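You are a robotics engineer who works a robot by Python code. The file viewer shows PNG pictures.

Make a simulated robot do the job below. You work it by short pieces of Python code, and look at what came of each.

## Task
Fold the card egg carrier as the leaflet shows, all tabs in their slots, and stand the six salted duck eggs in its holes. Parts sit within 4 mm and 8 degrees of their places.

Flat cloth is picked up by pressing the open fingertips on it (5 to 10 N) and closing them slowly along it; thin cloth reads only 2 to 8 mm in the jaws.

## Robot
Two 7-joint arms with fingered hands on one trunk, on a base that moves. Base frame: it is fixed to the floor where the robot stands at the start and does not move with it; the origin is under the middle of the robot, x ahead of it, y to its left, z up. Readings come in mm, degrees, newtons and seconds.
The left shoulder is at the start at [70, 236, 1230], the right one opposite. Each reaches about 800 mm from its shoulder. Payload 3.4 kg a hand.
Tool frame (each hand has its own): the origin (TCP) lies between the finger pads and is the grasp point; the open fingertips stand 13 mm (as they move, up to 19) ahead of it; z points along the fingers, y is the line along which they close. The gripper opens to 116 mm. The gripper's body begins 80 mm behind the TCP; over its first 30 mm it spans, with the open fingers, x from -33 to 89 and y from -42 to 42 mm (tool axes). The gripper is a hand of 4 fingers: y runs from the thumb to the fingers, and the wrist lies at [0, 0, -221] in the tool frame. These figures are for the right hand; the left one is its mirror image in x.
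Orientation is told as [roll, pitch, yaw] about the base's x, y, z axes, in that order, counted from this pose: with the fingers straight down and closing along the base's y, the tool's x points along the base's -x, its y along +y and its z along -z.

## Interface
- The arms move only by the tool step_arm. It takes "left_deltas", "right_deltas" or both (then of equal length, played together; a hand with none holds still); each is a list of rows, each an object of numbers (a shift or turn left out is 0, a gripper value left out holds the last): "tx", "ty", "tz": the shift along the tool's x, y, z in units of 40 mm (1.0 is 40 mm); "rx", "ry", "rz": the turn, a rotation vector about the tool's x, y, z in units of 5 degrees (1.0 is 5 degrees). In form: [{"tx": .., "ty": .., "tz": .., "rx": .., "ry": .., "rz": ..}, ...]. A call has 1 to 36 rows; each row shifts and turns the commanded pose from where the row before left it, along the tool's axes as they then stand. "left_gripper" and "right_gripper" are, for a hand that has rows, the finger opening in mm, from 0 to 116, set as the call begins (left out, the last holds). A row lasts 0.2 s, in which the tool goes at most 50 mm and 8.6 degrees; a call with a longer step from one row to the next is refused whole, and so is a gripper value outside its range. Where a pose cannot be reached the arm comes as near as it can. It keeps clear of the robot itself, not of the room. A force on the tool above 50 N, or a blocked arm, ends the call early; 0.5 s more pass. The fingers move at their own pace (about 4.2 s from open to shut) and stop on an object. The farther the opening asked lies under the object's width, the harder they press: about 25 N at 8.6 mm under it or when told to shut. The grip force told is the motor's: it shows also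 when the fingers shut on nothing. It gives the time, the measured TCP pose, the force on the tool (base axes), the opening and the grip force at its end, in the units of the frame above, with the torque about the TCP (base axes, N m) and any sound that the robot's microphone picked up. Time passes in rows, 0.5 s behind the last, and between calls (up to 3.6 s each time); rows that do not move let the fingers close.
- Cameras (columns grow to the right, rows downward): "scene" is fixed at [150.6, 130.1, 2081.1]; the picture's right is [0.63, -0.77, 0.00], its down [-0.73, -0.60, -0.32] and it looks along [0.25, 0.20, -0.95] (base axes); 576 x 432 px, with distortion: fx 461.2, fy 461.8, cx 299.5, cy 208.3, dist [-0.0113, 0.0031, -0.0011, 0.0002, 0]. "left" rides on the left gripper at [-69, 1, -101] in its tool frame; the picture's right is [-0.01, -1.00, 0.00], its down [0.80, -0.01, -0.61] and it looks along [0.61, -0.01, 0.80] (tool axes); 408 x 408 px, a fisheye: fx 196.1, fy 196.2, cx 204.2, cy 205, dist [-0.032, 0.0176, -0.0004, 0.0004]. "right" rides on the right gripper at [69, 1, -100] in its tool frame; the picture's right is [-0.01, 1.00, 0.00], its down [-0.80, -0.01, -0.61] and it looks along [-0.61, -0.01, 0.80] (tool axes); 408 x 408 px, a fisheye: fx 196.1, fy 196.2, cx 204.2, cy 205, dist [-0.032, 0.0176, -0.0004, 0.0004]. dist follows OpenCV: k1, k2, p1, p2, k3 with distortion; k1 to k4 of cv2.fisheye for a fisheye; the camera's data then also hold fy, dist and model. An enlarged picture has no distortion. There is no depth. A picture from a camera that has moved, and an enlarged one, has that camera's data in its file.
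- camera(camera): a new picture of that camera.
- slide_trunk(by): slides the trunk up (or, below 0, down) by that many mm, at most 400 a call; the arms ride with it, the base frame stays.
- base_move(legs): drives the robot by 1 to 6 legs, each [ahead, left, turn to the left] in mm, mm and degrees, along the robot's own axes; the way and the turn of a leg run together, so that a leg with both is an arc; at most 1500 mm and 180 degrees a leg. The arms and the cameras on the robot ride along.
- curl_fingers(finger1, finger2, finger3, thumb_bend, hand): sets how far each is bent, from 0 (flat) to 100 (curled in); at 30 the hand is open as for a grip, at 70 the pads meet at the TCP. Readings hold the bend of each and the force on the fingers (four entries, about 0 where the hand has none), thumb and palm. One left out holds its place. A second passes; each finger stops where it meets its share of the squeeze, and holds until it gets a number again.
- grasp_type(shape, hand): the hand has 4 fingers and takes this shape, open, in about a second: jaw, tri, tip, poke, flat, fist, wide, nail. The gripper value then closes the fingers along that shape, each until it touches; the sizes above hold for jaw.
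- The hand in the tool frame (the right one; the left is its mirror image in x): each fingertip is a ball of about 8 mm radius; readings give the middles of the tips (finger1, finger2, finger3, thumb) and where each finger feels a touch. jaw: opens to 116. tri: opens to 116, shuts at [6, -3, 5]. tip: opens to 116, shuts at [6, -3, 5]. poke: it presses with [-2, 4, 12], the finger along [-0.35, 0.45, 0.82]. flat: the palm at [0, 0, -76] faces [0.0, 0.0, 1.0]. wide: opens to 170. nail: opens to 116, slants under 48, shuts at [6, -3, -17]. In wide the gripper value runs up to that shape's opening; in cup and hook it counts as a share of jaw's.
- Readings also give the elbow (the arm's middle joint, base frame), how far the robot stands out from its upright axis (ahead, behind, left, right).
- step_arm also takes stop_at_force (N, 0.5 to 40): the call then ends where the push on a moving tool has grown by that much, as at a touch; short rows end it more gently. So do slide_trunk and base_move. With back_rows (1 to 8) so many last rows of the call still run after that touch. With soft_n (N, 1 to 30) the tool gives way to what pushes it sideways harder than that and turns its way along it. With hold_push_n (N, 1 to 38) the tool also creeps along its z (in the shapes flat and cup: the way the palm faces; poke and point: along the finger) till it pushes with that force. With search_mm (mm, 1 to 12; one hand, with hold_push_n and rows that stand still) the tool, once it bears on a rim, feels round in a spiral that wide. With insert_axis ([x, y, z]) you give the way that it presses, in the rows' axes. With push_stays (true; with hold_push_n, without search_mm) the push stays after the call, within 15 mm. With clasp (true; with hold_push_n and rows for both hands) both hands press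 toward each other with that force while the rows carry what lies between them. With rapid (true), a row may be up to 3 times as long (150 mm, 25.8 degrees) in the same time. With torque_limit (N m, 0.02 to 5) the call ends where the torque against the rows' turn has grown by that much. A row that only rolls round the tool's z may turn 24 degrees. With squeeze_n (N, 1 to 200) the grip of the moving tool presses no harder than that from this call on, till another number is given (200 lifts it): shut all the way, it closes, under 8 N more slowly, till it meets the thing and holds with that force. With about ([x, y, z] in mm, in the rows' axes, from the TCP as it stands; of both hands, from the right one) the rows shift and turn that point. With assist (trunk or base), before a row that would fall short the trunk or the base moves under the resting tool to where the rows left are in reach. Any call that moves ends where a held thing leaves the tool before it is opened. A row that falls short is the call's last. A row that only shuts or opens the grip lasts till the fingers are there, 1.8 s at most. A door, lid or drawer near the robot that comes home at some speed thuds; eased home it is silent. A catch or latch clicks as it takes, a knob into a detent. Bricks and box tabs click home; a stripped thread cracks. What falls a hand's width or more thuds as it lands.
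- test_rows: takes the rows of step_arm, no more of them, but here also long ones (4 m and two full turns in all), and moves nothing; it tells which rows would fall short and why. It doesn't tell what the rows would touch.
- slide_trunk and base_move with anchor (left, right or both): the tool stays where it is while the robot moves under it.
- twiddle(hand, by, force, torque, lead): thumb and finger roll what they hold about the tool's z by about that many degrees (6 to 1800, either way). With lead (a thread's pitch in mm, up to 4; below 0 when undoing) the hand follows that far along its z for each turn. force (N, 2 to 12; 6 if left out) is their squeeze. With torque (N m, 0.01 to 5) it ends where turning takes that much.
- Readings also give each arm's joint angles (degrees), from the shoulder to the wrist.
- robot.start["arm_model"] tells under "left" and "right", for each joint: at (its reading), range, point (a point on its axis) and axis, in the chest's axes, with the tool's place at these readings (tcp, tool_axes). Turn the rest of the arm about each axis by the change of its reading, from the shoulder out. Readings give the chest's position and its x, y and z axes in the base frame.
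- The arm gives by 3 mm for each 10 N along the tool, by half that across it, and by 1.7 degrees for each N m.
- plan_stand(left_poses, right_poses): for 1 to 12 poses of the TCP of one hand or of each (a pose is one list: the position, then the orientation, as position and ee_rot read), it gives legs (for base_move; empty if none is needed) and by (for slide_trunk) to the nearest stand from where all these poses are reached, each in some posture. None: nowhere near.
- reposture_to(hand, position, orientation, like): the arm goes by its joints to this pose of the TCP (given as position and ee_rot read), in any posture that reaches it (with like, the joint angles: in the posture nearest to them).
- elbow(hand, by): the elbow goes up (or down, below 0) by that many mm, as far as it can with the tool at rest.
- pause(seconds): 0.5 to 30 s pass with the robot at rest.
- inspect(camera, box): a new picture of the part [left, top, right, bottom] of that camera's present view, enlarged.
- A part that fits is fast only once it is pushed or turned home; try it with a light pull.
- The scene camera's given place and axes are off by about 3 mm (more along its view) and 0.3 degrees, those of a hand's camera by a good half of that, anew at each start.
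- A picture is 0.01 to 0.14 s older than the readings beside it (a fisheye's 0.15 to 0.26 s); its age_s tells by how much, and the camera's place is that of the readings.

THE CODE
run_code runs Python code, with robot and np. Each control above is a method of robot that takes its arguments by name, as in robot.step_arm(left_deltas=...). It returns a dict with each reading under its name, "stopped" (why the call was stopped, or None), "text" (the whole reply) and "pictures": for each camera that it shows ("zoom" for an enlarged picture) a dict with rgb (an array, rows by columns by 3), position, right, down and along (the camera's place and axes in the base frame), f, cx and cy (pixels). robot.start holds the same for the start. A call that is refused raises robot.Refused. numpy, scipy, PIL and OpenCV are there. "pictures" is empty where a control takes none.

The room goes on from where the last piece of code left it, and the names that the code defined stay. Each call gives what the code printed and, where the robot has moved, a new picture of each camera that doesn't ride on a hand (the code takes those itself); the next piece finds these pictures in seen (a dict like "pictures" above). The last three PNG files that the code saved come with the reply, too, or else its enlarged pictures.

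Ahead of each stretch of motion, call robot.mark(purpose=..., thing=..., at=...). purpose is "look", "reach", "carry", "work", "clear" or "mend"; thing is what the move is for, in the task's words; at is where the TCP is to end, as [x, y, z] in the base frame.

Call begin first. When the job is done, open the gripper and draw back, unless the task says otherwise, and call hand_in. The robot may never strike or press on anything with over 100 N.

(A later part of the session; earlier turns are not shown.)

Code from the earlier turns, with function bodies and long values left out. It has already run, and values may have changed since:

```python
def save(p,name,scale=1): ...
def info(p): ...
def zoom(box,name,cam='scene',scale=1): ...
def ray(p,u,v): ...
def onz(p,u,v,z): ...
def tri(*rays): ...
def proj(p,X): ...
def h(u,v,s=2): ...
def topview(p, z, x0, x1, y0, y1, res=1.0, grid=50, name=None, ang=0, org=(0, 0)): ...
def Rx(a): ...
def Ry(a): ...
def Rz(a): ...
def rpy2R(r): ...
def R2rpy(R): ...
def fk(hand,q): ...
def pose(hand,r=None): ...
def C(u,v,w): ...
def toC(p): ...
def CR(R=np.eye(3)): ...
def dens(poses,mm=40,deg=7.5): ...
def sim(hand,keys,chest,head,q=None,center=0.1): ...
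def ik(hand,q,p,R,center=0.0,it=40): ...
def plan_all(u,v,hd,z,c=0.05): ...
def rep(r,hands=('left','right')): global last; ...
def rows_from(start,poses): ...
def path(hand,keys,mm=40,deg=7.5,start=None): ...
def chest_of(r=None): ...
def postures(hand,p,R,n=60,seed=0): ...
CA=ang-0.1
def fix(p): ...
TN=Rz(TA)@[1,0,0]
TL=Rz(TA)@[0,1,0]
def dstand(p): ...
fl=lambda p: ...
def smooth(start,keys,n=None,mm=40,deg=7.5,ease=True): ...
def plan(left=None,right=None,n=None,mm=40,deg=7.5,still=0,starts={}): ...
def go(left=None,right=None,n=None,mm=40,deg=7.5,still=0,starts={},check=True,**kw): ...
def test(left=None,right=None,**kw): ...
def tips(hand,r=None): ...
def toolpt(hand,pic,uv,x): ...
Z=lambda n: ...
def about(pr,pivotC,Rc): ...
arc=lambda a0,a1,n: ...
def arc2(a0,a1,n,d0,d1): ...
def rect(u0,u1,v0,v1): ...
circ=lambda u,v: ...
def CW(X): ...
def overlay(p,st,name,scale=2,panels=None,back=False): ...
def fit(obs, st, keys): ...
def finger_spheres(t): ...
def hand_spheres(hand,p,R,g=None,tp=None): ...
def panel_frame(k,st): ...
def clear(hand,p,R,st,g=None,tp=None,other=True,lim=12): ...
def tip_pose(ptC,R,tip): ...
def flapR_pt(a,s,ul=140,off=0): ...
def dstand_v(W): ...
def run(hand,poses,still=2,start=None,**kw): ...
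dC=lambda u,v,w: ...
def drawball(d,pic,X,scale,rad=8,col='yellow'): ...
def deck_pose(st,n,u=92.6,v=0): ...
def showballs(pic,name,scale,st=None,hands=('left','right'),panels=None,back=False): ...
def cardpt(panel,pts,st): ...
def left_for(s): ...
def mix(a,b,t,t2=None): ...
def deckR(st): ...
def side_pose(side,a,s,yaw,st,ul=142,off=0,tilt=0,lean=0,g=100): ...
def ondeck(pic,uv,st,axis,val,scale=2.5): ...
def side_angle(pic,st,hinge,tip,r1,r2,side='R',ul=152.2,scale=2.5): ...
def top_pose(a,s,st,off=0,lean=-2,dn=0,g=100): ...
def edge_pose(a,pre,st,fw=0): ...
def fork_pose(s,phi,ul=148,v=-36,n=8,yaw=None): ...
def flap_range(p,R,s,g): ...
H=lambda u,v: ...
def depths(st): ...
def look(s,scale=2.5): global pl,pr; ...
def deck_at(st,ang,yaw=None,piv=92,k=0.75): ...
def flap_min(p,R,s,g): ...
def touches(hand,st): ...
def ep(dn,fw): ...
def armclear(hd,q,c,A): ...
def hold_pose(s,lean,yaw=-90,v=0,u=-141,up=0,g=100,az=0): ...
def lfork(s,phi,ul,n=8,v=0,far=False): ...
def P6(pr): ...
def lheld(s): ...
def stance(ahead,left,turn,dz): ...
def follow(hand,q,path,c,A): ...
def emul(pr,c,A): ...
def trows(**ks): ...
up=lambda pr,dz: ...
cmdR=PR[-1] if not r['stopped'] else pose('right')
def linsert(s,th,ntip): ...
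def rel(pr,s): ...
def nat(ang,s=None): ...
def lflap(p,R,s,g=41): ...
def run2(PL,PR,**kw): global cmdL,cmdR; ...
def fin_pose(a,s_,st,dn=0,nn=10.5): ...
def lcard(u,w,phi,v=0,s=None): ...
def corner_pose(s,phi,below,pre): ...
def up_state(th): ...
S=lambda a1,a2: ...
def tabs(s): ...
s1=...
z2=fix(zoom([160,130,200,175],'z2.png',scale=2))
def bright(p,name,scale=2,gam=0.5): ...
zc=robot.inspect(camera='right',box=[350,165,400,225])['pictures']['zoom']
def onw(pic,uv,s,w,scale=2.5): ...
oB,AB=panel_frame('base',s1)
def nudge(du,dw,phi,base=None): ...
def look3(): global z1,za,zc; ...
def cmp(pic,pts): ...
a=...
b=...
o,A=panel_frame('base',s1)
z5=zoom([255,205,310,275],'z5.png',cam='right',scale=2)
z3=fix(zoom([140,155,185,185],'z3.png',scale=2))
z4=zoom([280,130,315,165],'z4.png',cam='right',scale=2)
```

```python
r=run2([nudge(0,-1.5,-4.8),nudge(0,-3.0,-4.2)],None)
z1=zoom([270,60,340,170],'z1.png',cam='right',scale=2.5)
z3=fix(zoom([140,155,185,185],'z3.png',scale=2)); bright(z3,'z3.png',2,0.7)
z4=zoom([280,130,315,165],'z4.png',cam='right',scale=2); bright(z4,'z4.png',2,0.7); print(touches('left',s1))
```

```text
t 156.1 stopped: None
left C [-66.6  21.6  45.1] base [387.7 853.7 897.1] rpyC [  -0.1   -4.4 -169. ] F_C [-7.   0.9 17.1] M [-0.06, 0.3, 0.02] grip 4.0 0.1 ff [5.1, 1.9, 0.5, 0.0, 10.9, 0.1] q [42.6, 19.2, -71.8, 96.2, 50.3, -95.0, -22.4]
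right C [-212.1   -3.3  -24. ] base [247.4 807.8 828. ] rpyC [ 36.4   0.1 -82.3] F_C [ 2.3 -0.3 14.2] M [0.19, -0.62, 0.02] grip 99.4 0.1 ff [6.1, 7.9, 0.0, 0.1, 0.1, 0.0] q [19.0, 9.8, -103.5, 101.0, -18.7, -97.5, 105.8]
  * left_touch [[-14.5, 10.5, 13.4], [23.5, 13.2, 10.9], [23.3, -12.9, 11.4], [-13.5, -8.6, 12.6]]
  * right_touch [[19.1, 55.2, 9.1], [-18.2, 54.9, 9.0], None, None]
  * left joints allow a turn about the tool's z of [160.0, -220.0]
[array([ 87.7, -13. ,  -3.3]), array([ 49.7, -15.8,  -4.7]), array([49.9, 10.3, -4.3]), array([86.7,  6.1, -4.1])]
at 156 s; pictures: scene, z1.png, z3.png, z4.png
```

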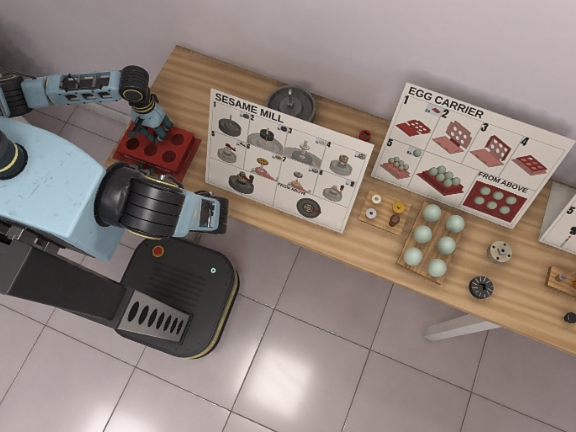

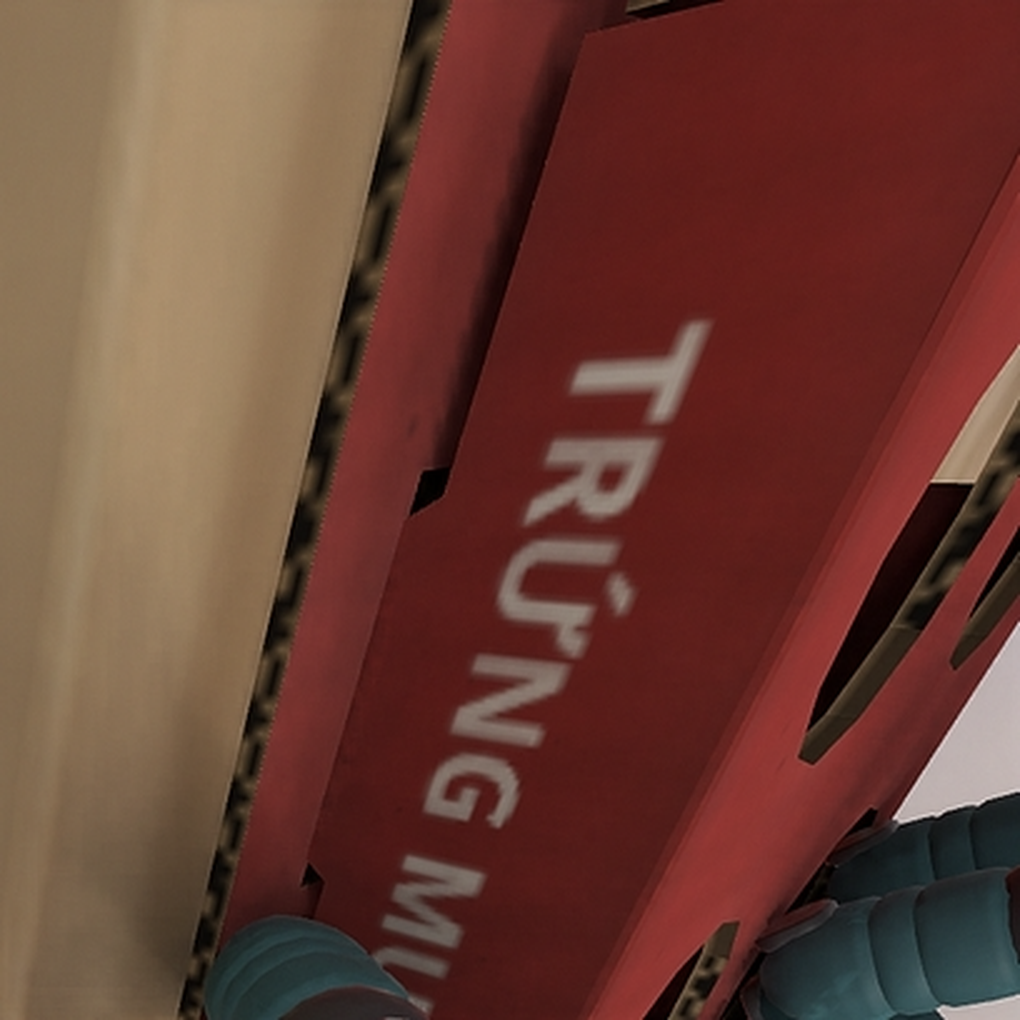

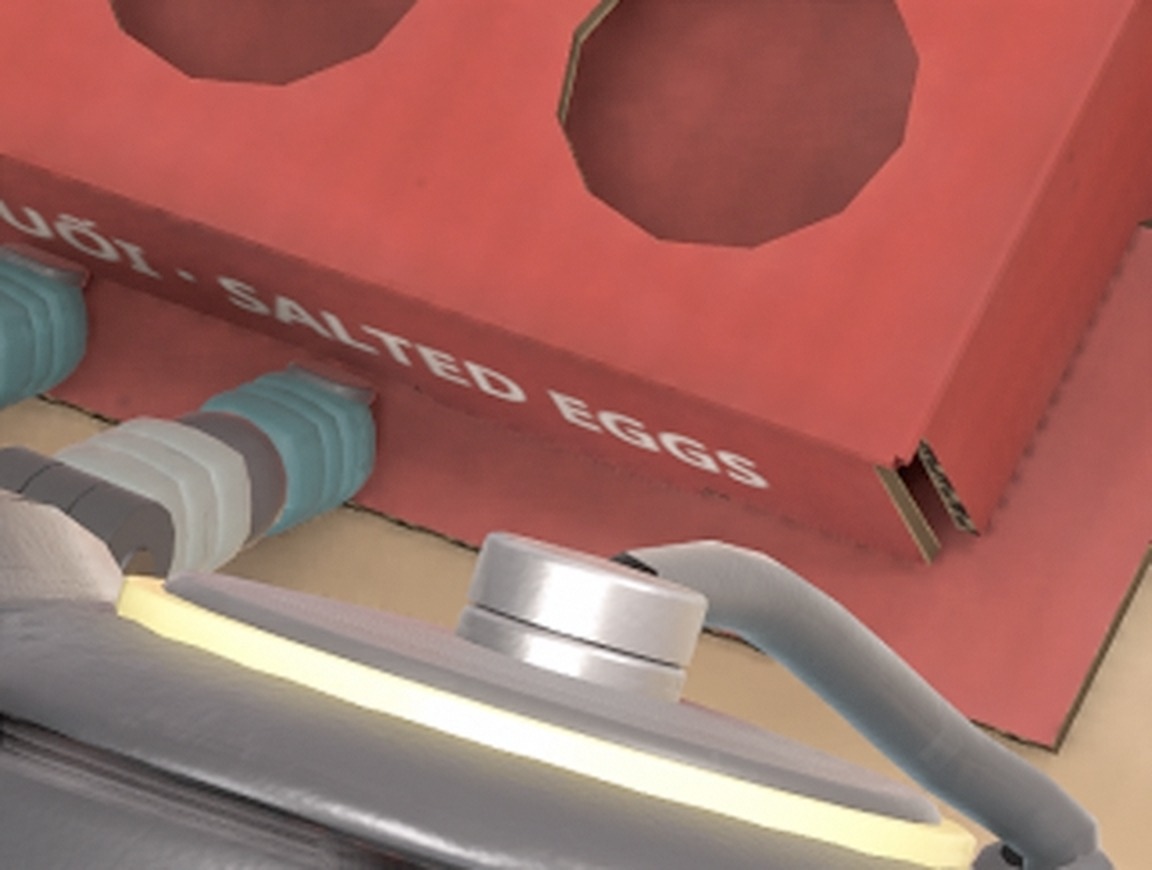

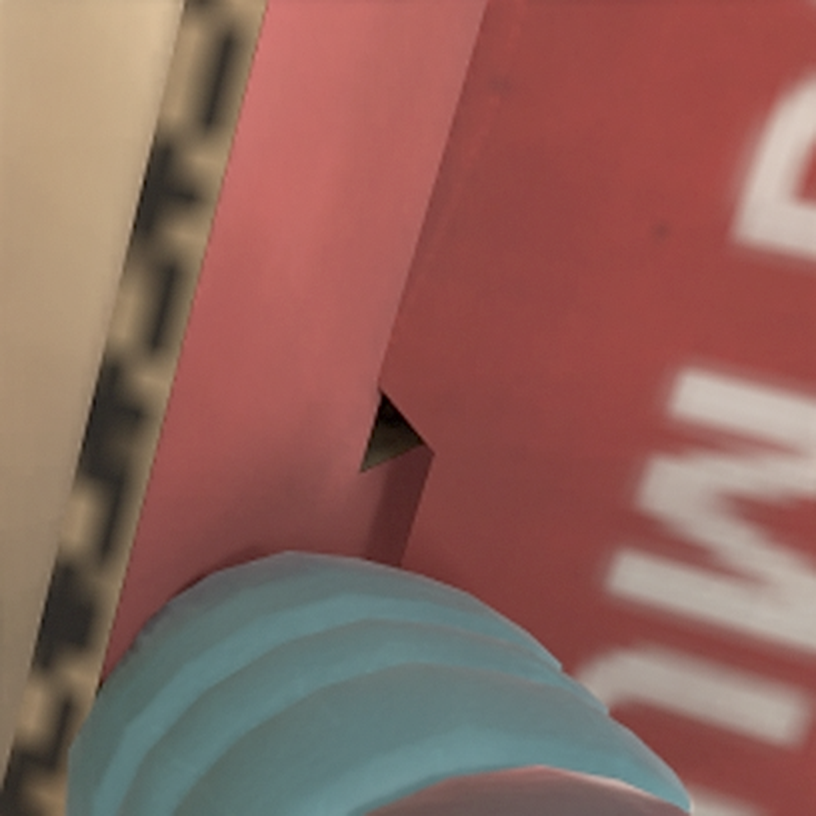

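```python
print(toC(cmdR[0]),R2rpy(Rz(-CA)@cmdR[1]))
PL=[nudge(-2,0.4,-4.2)]+[nudge(-3.6,0.8,-4.2)]*5
PR=[(cmdR[0]+AB@[du,0,dw],cmdR[1]) for du,dw in ((0,1),(-0.3,4),(-0.5,7.5),(-0.3,10.5),(0.3,12),(0.9,12))]
robot.mark(purpose='work',thing='front tabs of the egg carrier',at=fl(PR[-1][0]))
r=run2(PL,PR)
z1=zoom([270,60,340,170],'z1.png',cam='right',scale=2.5)
z3=fix(zoom([135,150,185,185],'z3.png',scale=2)); bright(z3,'z3.png',2,0.7)
z4=zoom([275,130,310,165],'z4.png',cam='right',scale=2); bright(z4,'z4.png',2,0.7); print(touches('left',s1))
```

```text
[-212.    -4.7  -29.4] [ 35.   0. -82.]
t 157.9 stopped: None
left C [-67.1  21.5  45.4] base [387.3 853.5 897.4] rpyC [   0.    -4.3 -169. ] F_C [-0.3  0.9 12.7] M [0.01, 0.11, 0.01] grip 2.8 0.1 ff [4.3, 2.9, 0.1, 0.0, 7.5, 0.0] q [42.4, 19.5, -71.9, 97.1, 49.9, -95.1, -21.8]
right C [-210.8   -3.   -17.1] base [248.7 808.3 834.9] rpyC [ 35.1   0.  -82. ] F_C [-1.6  0.4  0.9] M [0.0, -0.12, 0.01] grip 98.7 0.1 ff [0.8, 0.8, 0.0, 0.0, 0.1, 0.0] q [19.2, 10.4, -102.6, 103.2, -17.4, -98.5, 104.3]
  * left_touch [[-13.9, 10.4, 14.5], [23.1, 14.3, 11.9], None, [-13.5, -9.7, 14.4]]
  * right_touch [[22.9, 60.7, 12.9], [-19.1, 48.4, 12.4], None, None]
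  * left joints allow a turn about the tool's z of [160.0, -220.0]
  * right joints allow a turn about the tool's z of [100.0, -210.0]
[array([ 87.6, -13. ,  -2.5]), array([ 50.6, -16.9,  -4.1]), None, array([87.2,  7.1, -2.5])]
at 158 s; pictures: scene, z1.png, z3.png, z4.png
```

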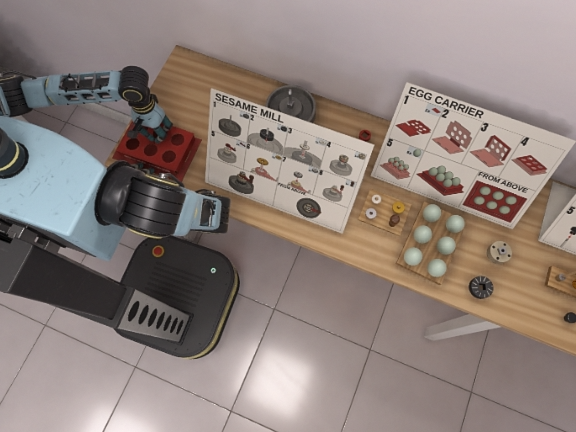

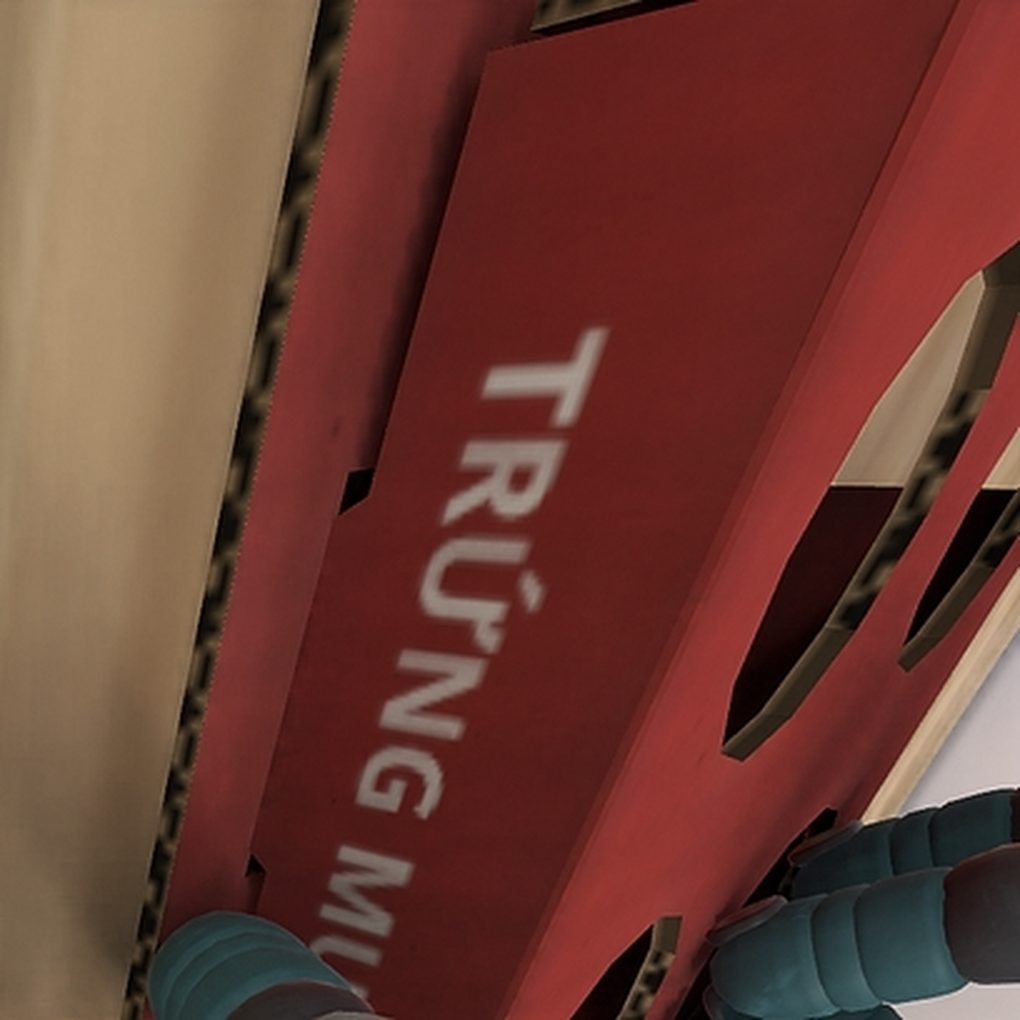

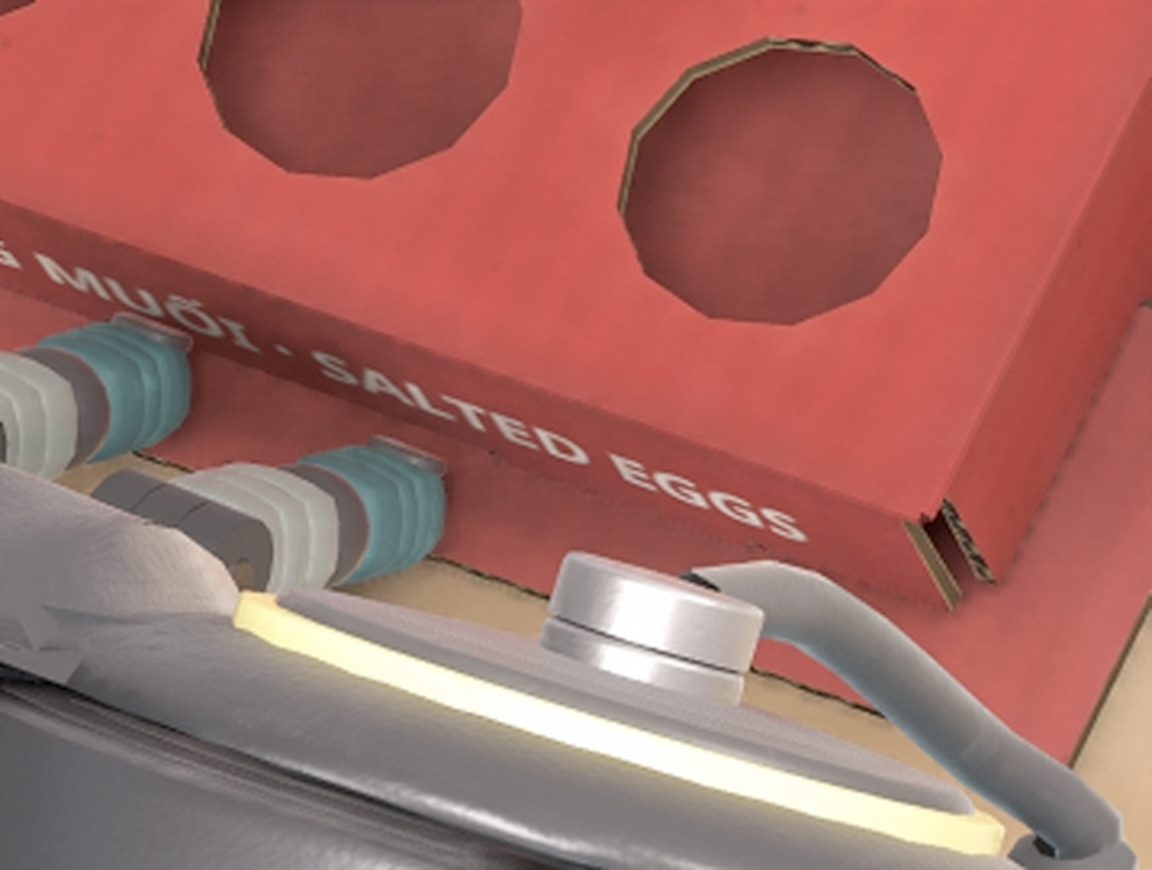

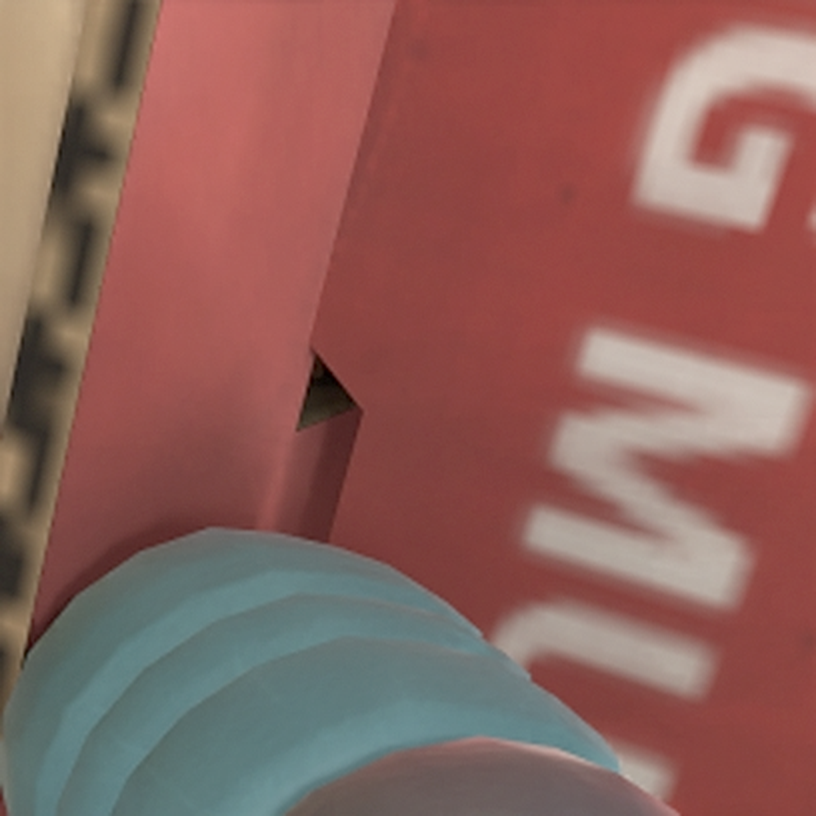

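```python
import inspect as I
pr=robot.camera(camera='right')['pictures']['right']; bright(pr,'pr.png',2.5,0.7)
z1=zoom([270,60,340,170],'z1.png','right'); bright(z1,'z1.png',2,0.6)
z2=zoom([120,80,260,200],'z2.png','scene',2)
print(cmdR[0],toC(cmdR[0]),AB, tips('right'), tips('left'),s1)
```

```text
[248.6 806.7 834.6] [-211.1   -4.5  -17.4] [[ 0.9 -0.3  0. ]
 [ 0.3  0.9  0. ]
 [ 0.   0.   1. ]] [[-165.8   21.9    9.9]
 [-162.2  -15.2    8.3]
 [-251.2  -27.9  -53.9]
 [-258.4    8.6  -53.9]] [[-84.6   9.7  42.7]
 [-46.5  15.4  38.6]
 [-50.8  34.8  39.7]
 [-87.2  27.2  43. ]] {'du': -23.40306483587252, 'dv': 32.62518028383385, 'dw': 1.1288860503641005, 'yaw': 11.042693404184895, 'a1': 91.54867510420095, 'a2': 85.6346859806561, 'L': 91, 'R': 90.5, 'T': 88.00568566605467, 'pitch': 0, 'roll': 0}
at 158 s; pictures: pr.png, z1.png, z2.png
```

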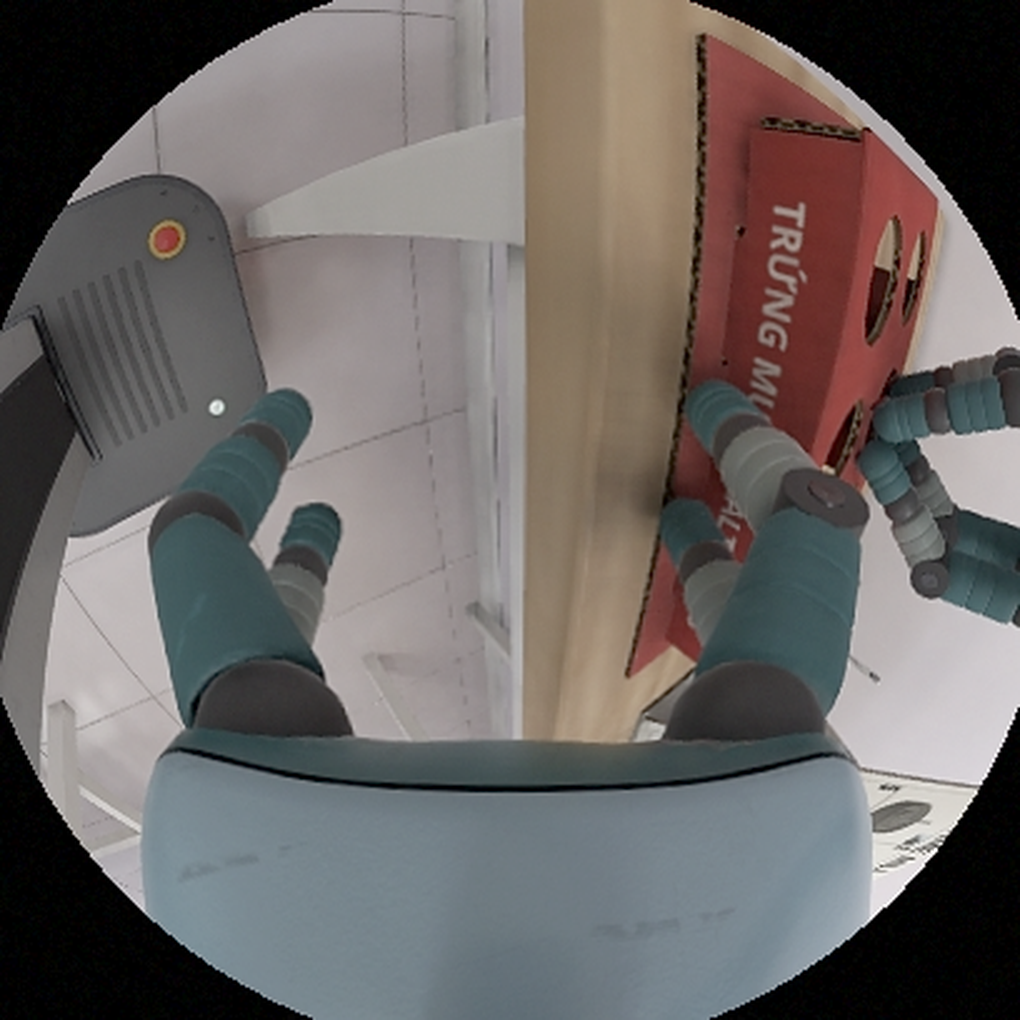

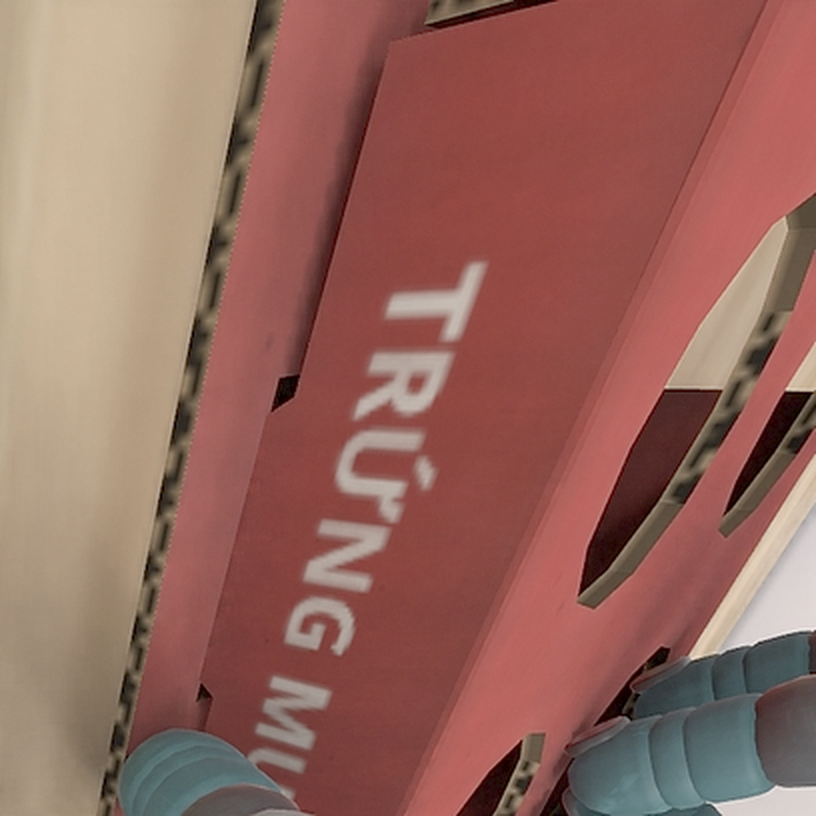

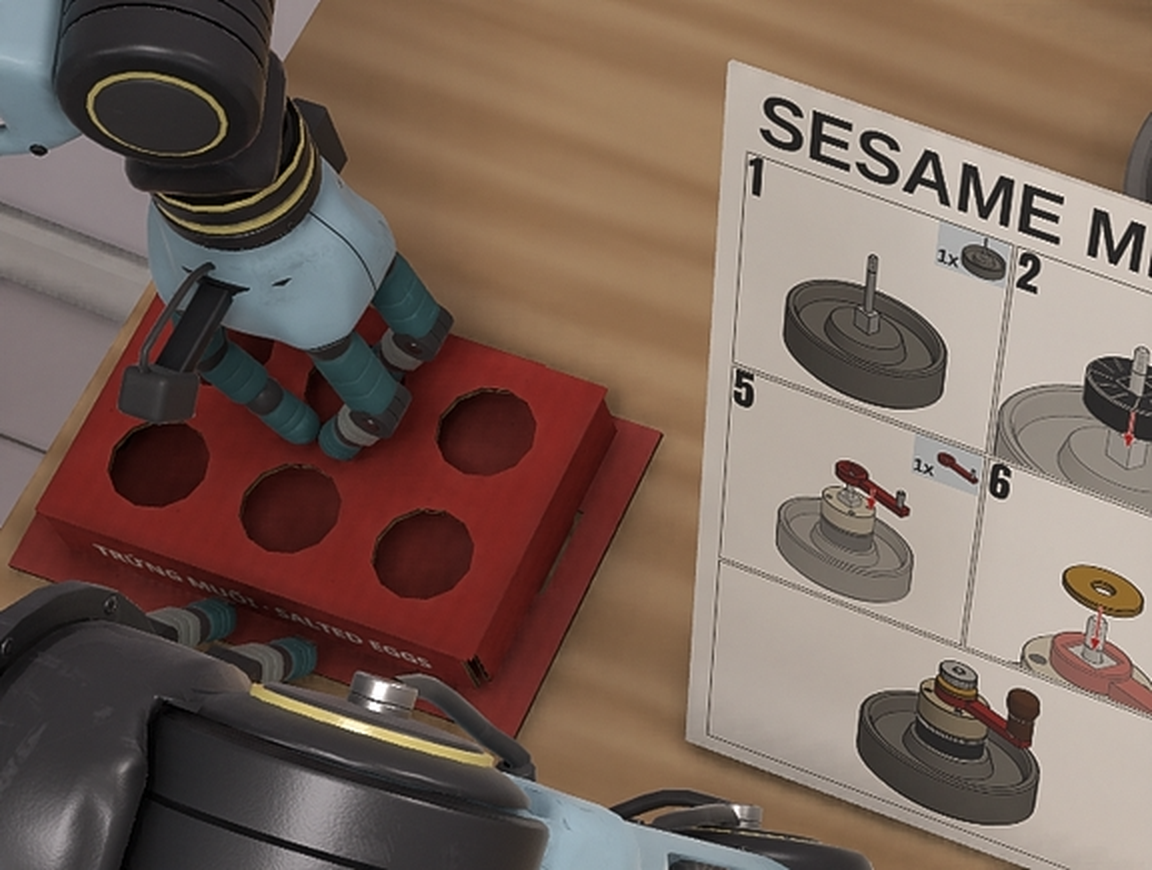

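```python
PR=[(cmdR[0]+AB@[du,0,0],cmdR[1]) for du in (0.9,1.7,2.5,2.5,2.5)]
robot.mark(purpose='work',thing='front flap of the egg carrier (tabs into their slots)',at=fl(PR[-1][0]))
r=run2(None,PR)
print(tips('right'),r['right_touch'],tips('left'))
z1=zoom([270,60,340,170],'z1.png','right'); bright(z1,'z1.png',2,0.6)
```

```text
t 159.5 stopped: None
left C [-67.1  21.2  44.8] base [387.3 853.2 896.8] rpyC [   0.1   -4.3 -169.1] F_C [ 0.8 -0.1 10.7] M [0.01, 0.15, -0.06] grip 2.3 0.0 ff [5.6, 0.1, 0.0, 0.0, 7.1, 0.0] q [42.4, 19.5, -72.0, 97.1, 49.9, -95.0, -22.0]
right C [-209.8   -3.7  -17.2] base [249.8 807.7 834.8] rpyC [ 35.1  -0.  -81.9] F_C [-4.5 -0.5 -0.6] M [0.02, -0.07, 0.13] grip 99.3 0.0 ff [4.5, 0.1, 0.1, 0.1, 0.0, 0.1] q [19.4, 10.5, -102.4, 103.1, -17.2, -98.2, 104.1]
  * left_mean force [1.21, 1.34, 11.98]
  * left_touch [[-13.6, 11.1, 13.9], None, None, [-14.3, -11.0, 14.4]]
  * right_mean force [-4.12, -2.35, -0.36]
  * right_touch [[22.7, 63.4, 11.8], None, None, None]
  * right joints allow a turn about the tool's z of [100.0, -210.0]
  * heard click, click
[[-163.7   22.    11.8]
 [-157.6  -15.8   12.8]
 [-250.1  -28.7  -54. ]
 [-257.4    7.7  -54. ]] [[22.7, 63.4, 11.8], None, None, None] [[-83.7   7.3  41.3]
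 [-47.1  14.1  38.3]
 [-50.8  34.5  39.1]
 [-88.   27.3  41.6]]
at 159 s; pictures: scene, z1.png
```

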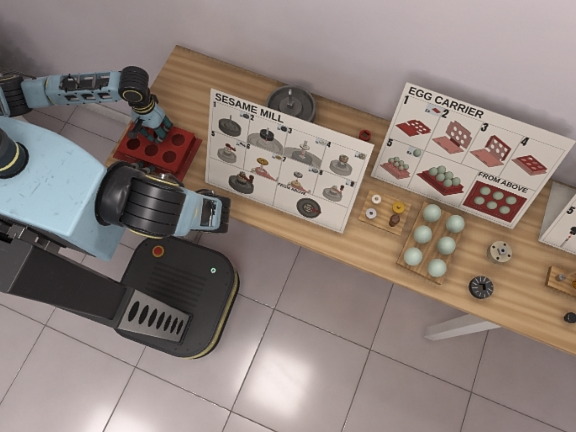

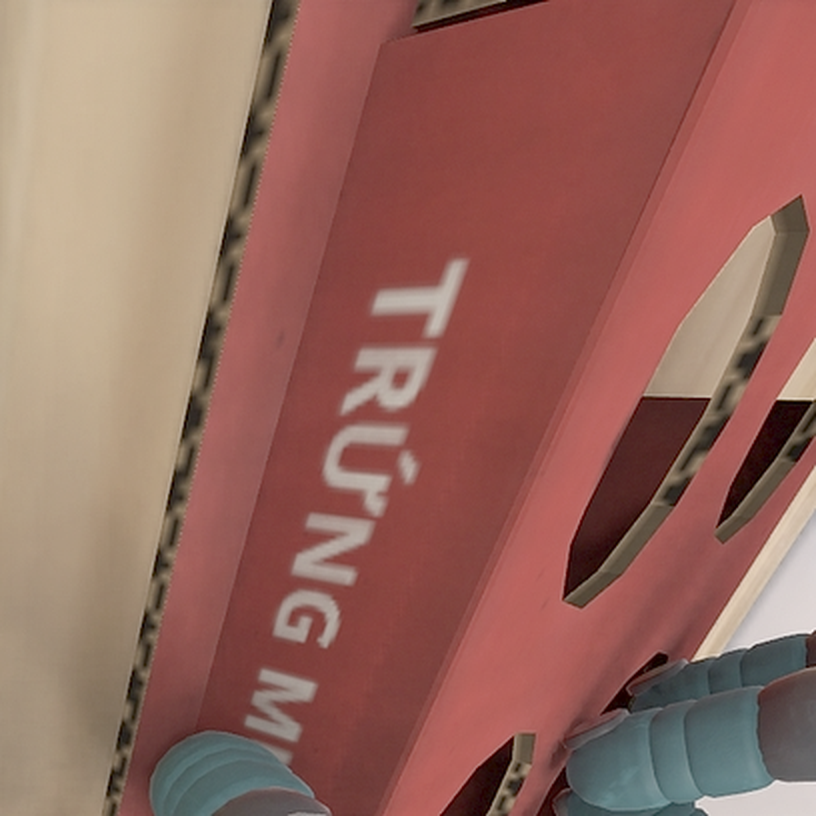

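```python
ze=zoom([385,195,481,291],'z1.png','scene',2)
zl=zoom([370,140,540,230],'z2.png','scene',2)
z3=zoom([330,160,560,330],'z3.png','scene',2)
print({k:(v if k!='rgb' else np.shape(v)) for k,v in ze.items()})
```

```text
{'position': array([ 150.6,  130.1, 2081.1]), 'right': array([ 0.6, -0.8,  0. ]), 'down': array([-0.7, -0.6, -0.3]), 'along': array([ 0.2,  0.2, -0.9]), 'f': 2087.0, 'cx': -317.3, 'cy': 60.1, 'age_s': 0.019, 'rgb': (435, 576, 3)}
at 159 s; pictures: z1.png, z2.png, z3.png
```

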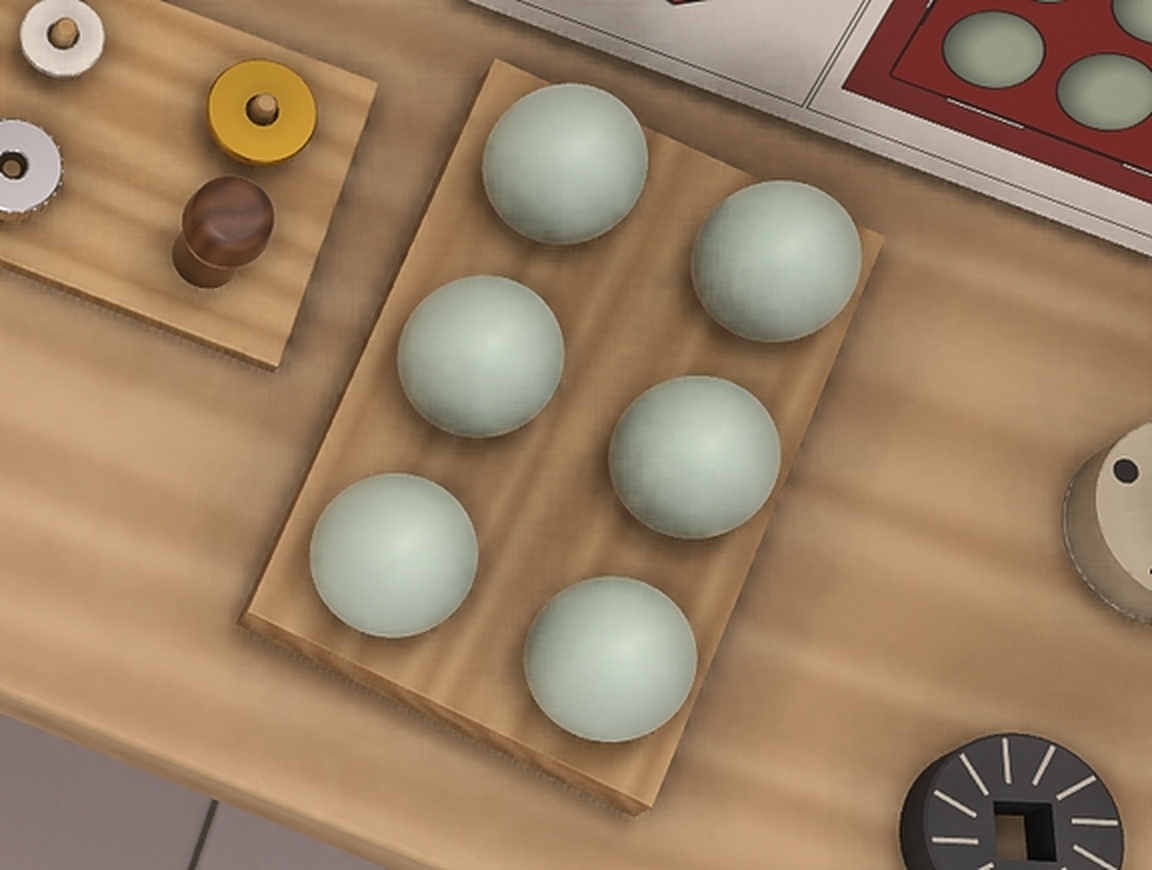

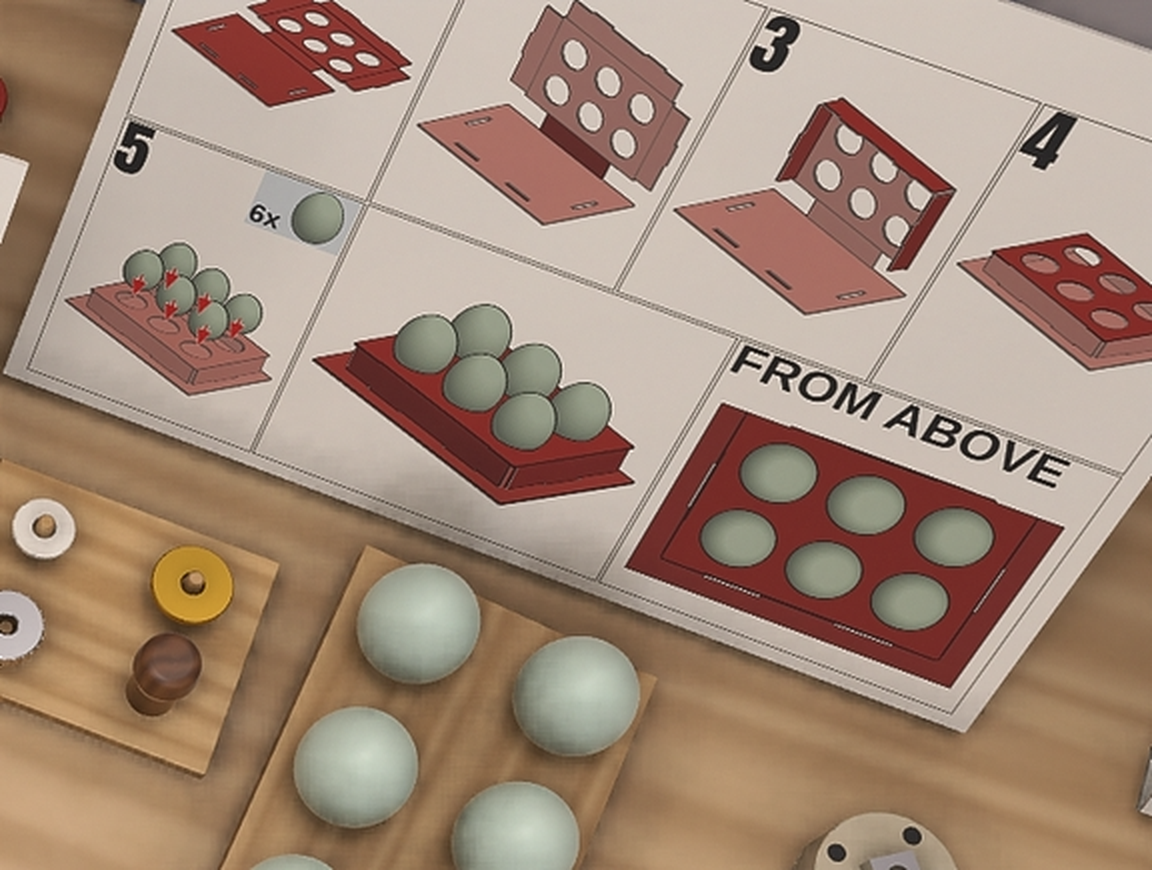

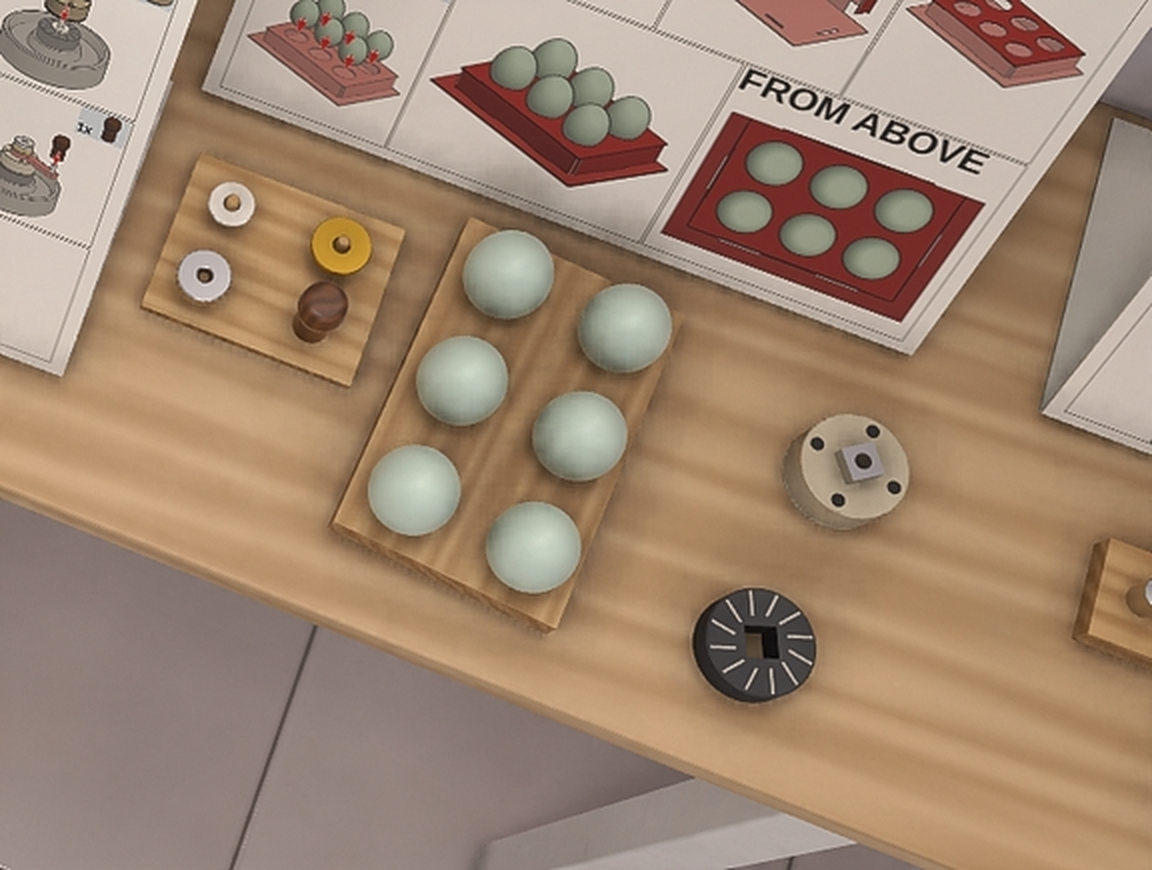

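```python
from scipy import ndimage as ni
from scipy.optimize import least_squares
np.set_printoptions(precision=1,suppress=True,linewidth=200)
def egg_edge(p,c,r0,r1,n=72,feat=None):
    a=np.asarray(p['rgb']).astype(float)
    f=(a[...,1]-a[...,0]) if feat is None else feat(a)
    f=ni.gaussian_filter(f,0.7); out=[]
    for t in np.linspace(0,2*np.pi,n,endpoint=False):
        rr=np.arange(r0,r1,0.25); u=c[0]+rr*np.cos(t); v=c[1]+rr*np.sin(t)
        s=ni.map_coordinates(f,[v,u],order=1,mode='nearest'); g=-np.gradient(ni.gaussian_filter1d(s,2)); i=np.argmax(g); out.append((u[i],v[i]))
    return np.array(out)
def sil_res(p,pts,X,a,c,ax=np.array([0,0,1.])):
    # distance of rays from the spheroid's outline (approx mm)
    M=np.eye(3)+(a/c-1)*np.outer(ax,ax); res=[]
    for u,v in pts:
        o,d=ray(p,u,v); o2=M@(o-X); d2=M@d; d2/=np.linalg.norm(d2)
        res.append(np.linalg.norm(np.cross(o2,d2))-a)
    return np.array(res)
zf=fix(ze)
cs=[(394,555),(481,356),(565,163),(610,658),(695,457),(776,261)]
EP=[egg_edge(ze,h(*c),34,47) for c in cs]
for zc in (880,891):
    x0=np.r_[np.ravel([onz(zf,*h(*c),zc)[:2] for c in cs]),23,30]
    f=lambda x: np.concatenate([sil_res(zf,EP[i],np.r_[x[2*i:2*i+2],zc],x[12],x[13]) for i in range(6)])
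    s=least_squares(f,x0,loss='soft_l1',f_scale=0.3); print(zc,s.x[:12].reshape(6,2).tolist(),s.x[12:],np.std(s.fun), s.x[:12].reshape(6,2).mean(0))
for zb in (860,865,870):
    B=np.array([onz(zf,*h(*c),zb) for c in [(247,611),(496,59),(884,235),(652,807)]]); print(zb,B.tolist(),B.mean(0))
print('bottom',onz(zf,*h(238,622),850),onz(zf,*h(638,817),850))
# leaflet stand
z4=zoom([350,60,576,240],'z1.png','scene',2)
print(TN,TL)
```

```text
880 [[560.0842250854352, 75.58270439458876], [626.8572643824266, 89.91316056642503], [693.4660906179134, 104.22809243325035], [574.3654636318954, 9.018312772246706], [641.1656996283778, 23.311427569637324], [707.7167584150069, 37.62476037016792]] [23.4 30.2] 0.11901696580612345 [633.9  56.6]
891 [[556.3341051809895, 76.08200133162735], [622.4956413730806, 90.28122231274041], [688.4944899147539, 104.46504748376438], [570.4845735091005, 10.127191602544706], [636.6730447143374, 24.289435296346547], [702.6146252549025, 38.47165365453937]] [23.2 29.9] 0.1179250689541176 [629.5  57.3]
860 [[525.4155689467468, 98.68396750950967, 860.0], [717.5855972379397, 139.4655544646792, 860.0], [744.8362374552703, 14.843845850199642, 859.9999999999998], [552.3819614406775, -27.04868624393106, 860.0]] [635.1  56.5 860. ]
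865 [[523.8808233528285, 98.8126057557241, 865.0], [715.2639790361628, 139.42720562156777, 865.0], [742.4030369088151, 15.31578162183915, 865.0], [550.7367974023487, -26.405214430631844, 865.0]] [633.1  56.8 865. ]
870 [[522.3460777589102, 98.94124400193854, 870.0], [712.942360834386, 139.3888567784563, 870.0], [739.9698363623601, 15.787717393478644, 870.0], [549.0916333640198, -25.761742617332658, 870.0]] [631.1  57.1 870. ]
bottom [524.   98.6 850. ] [550.6 -26.8 850. ]
[1.  0.3 0. ] [-0.3  1.   0. ]
at 159 s; pictures: z1.png
```

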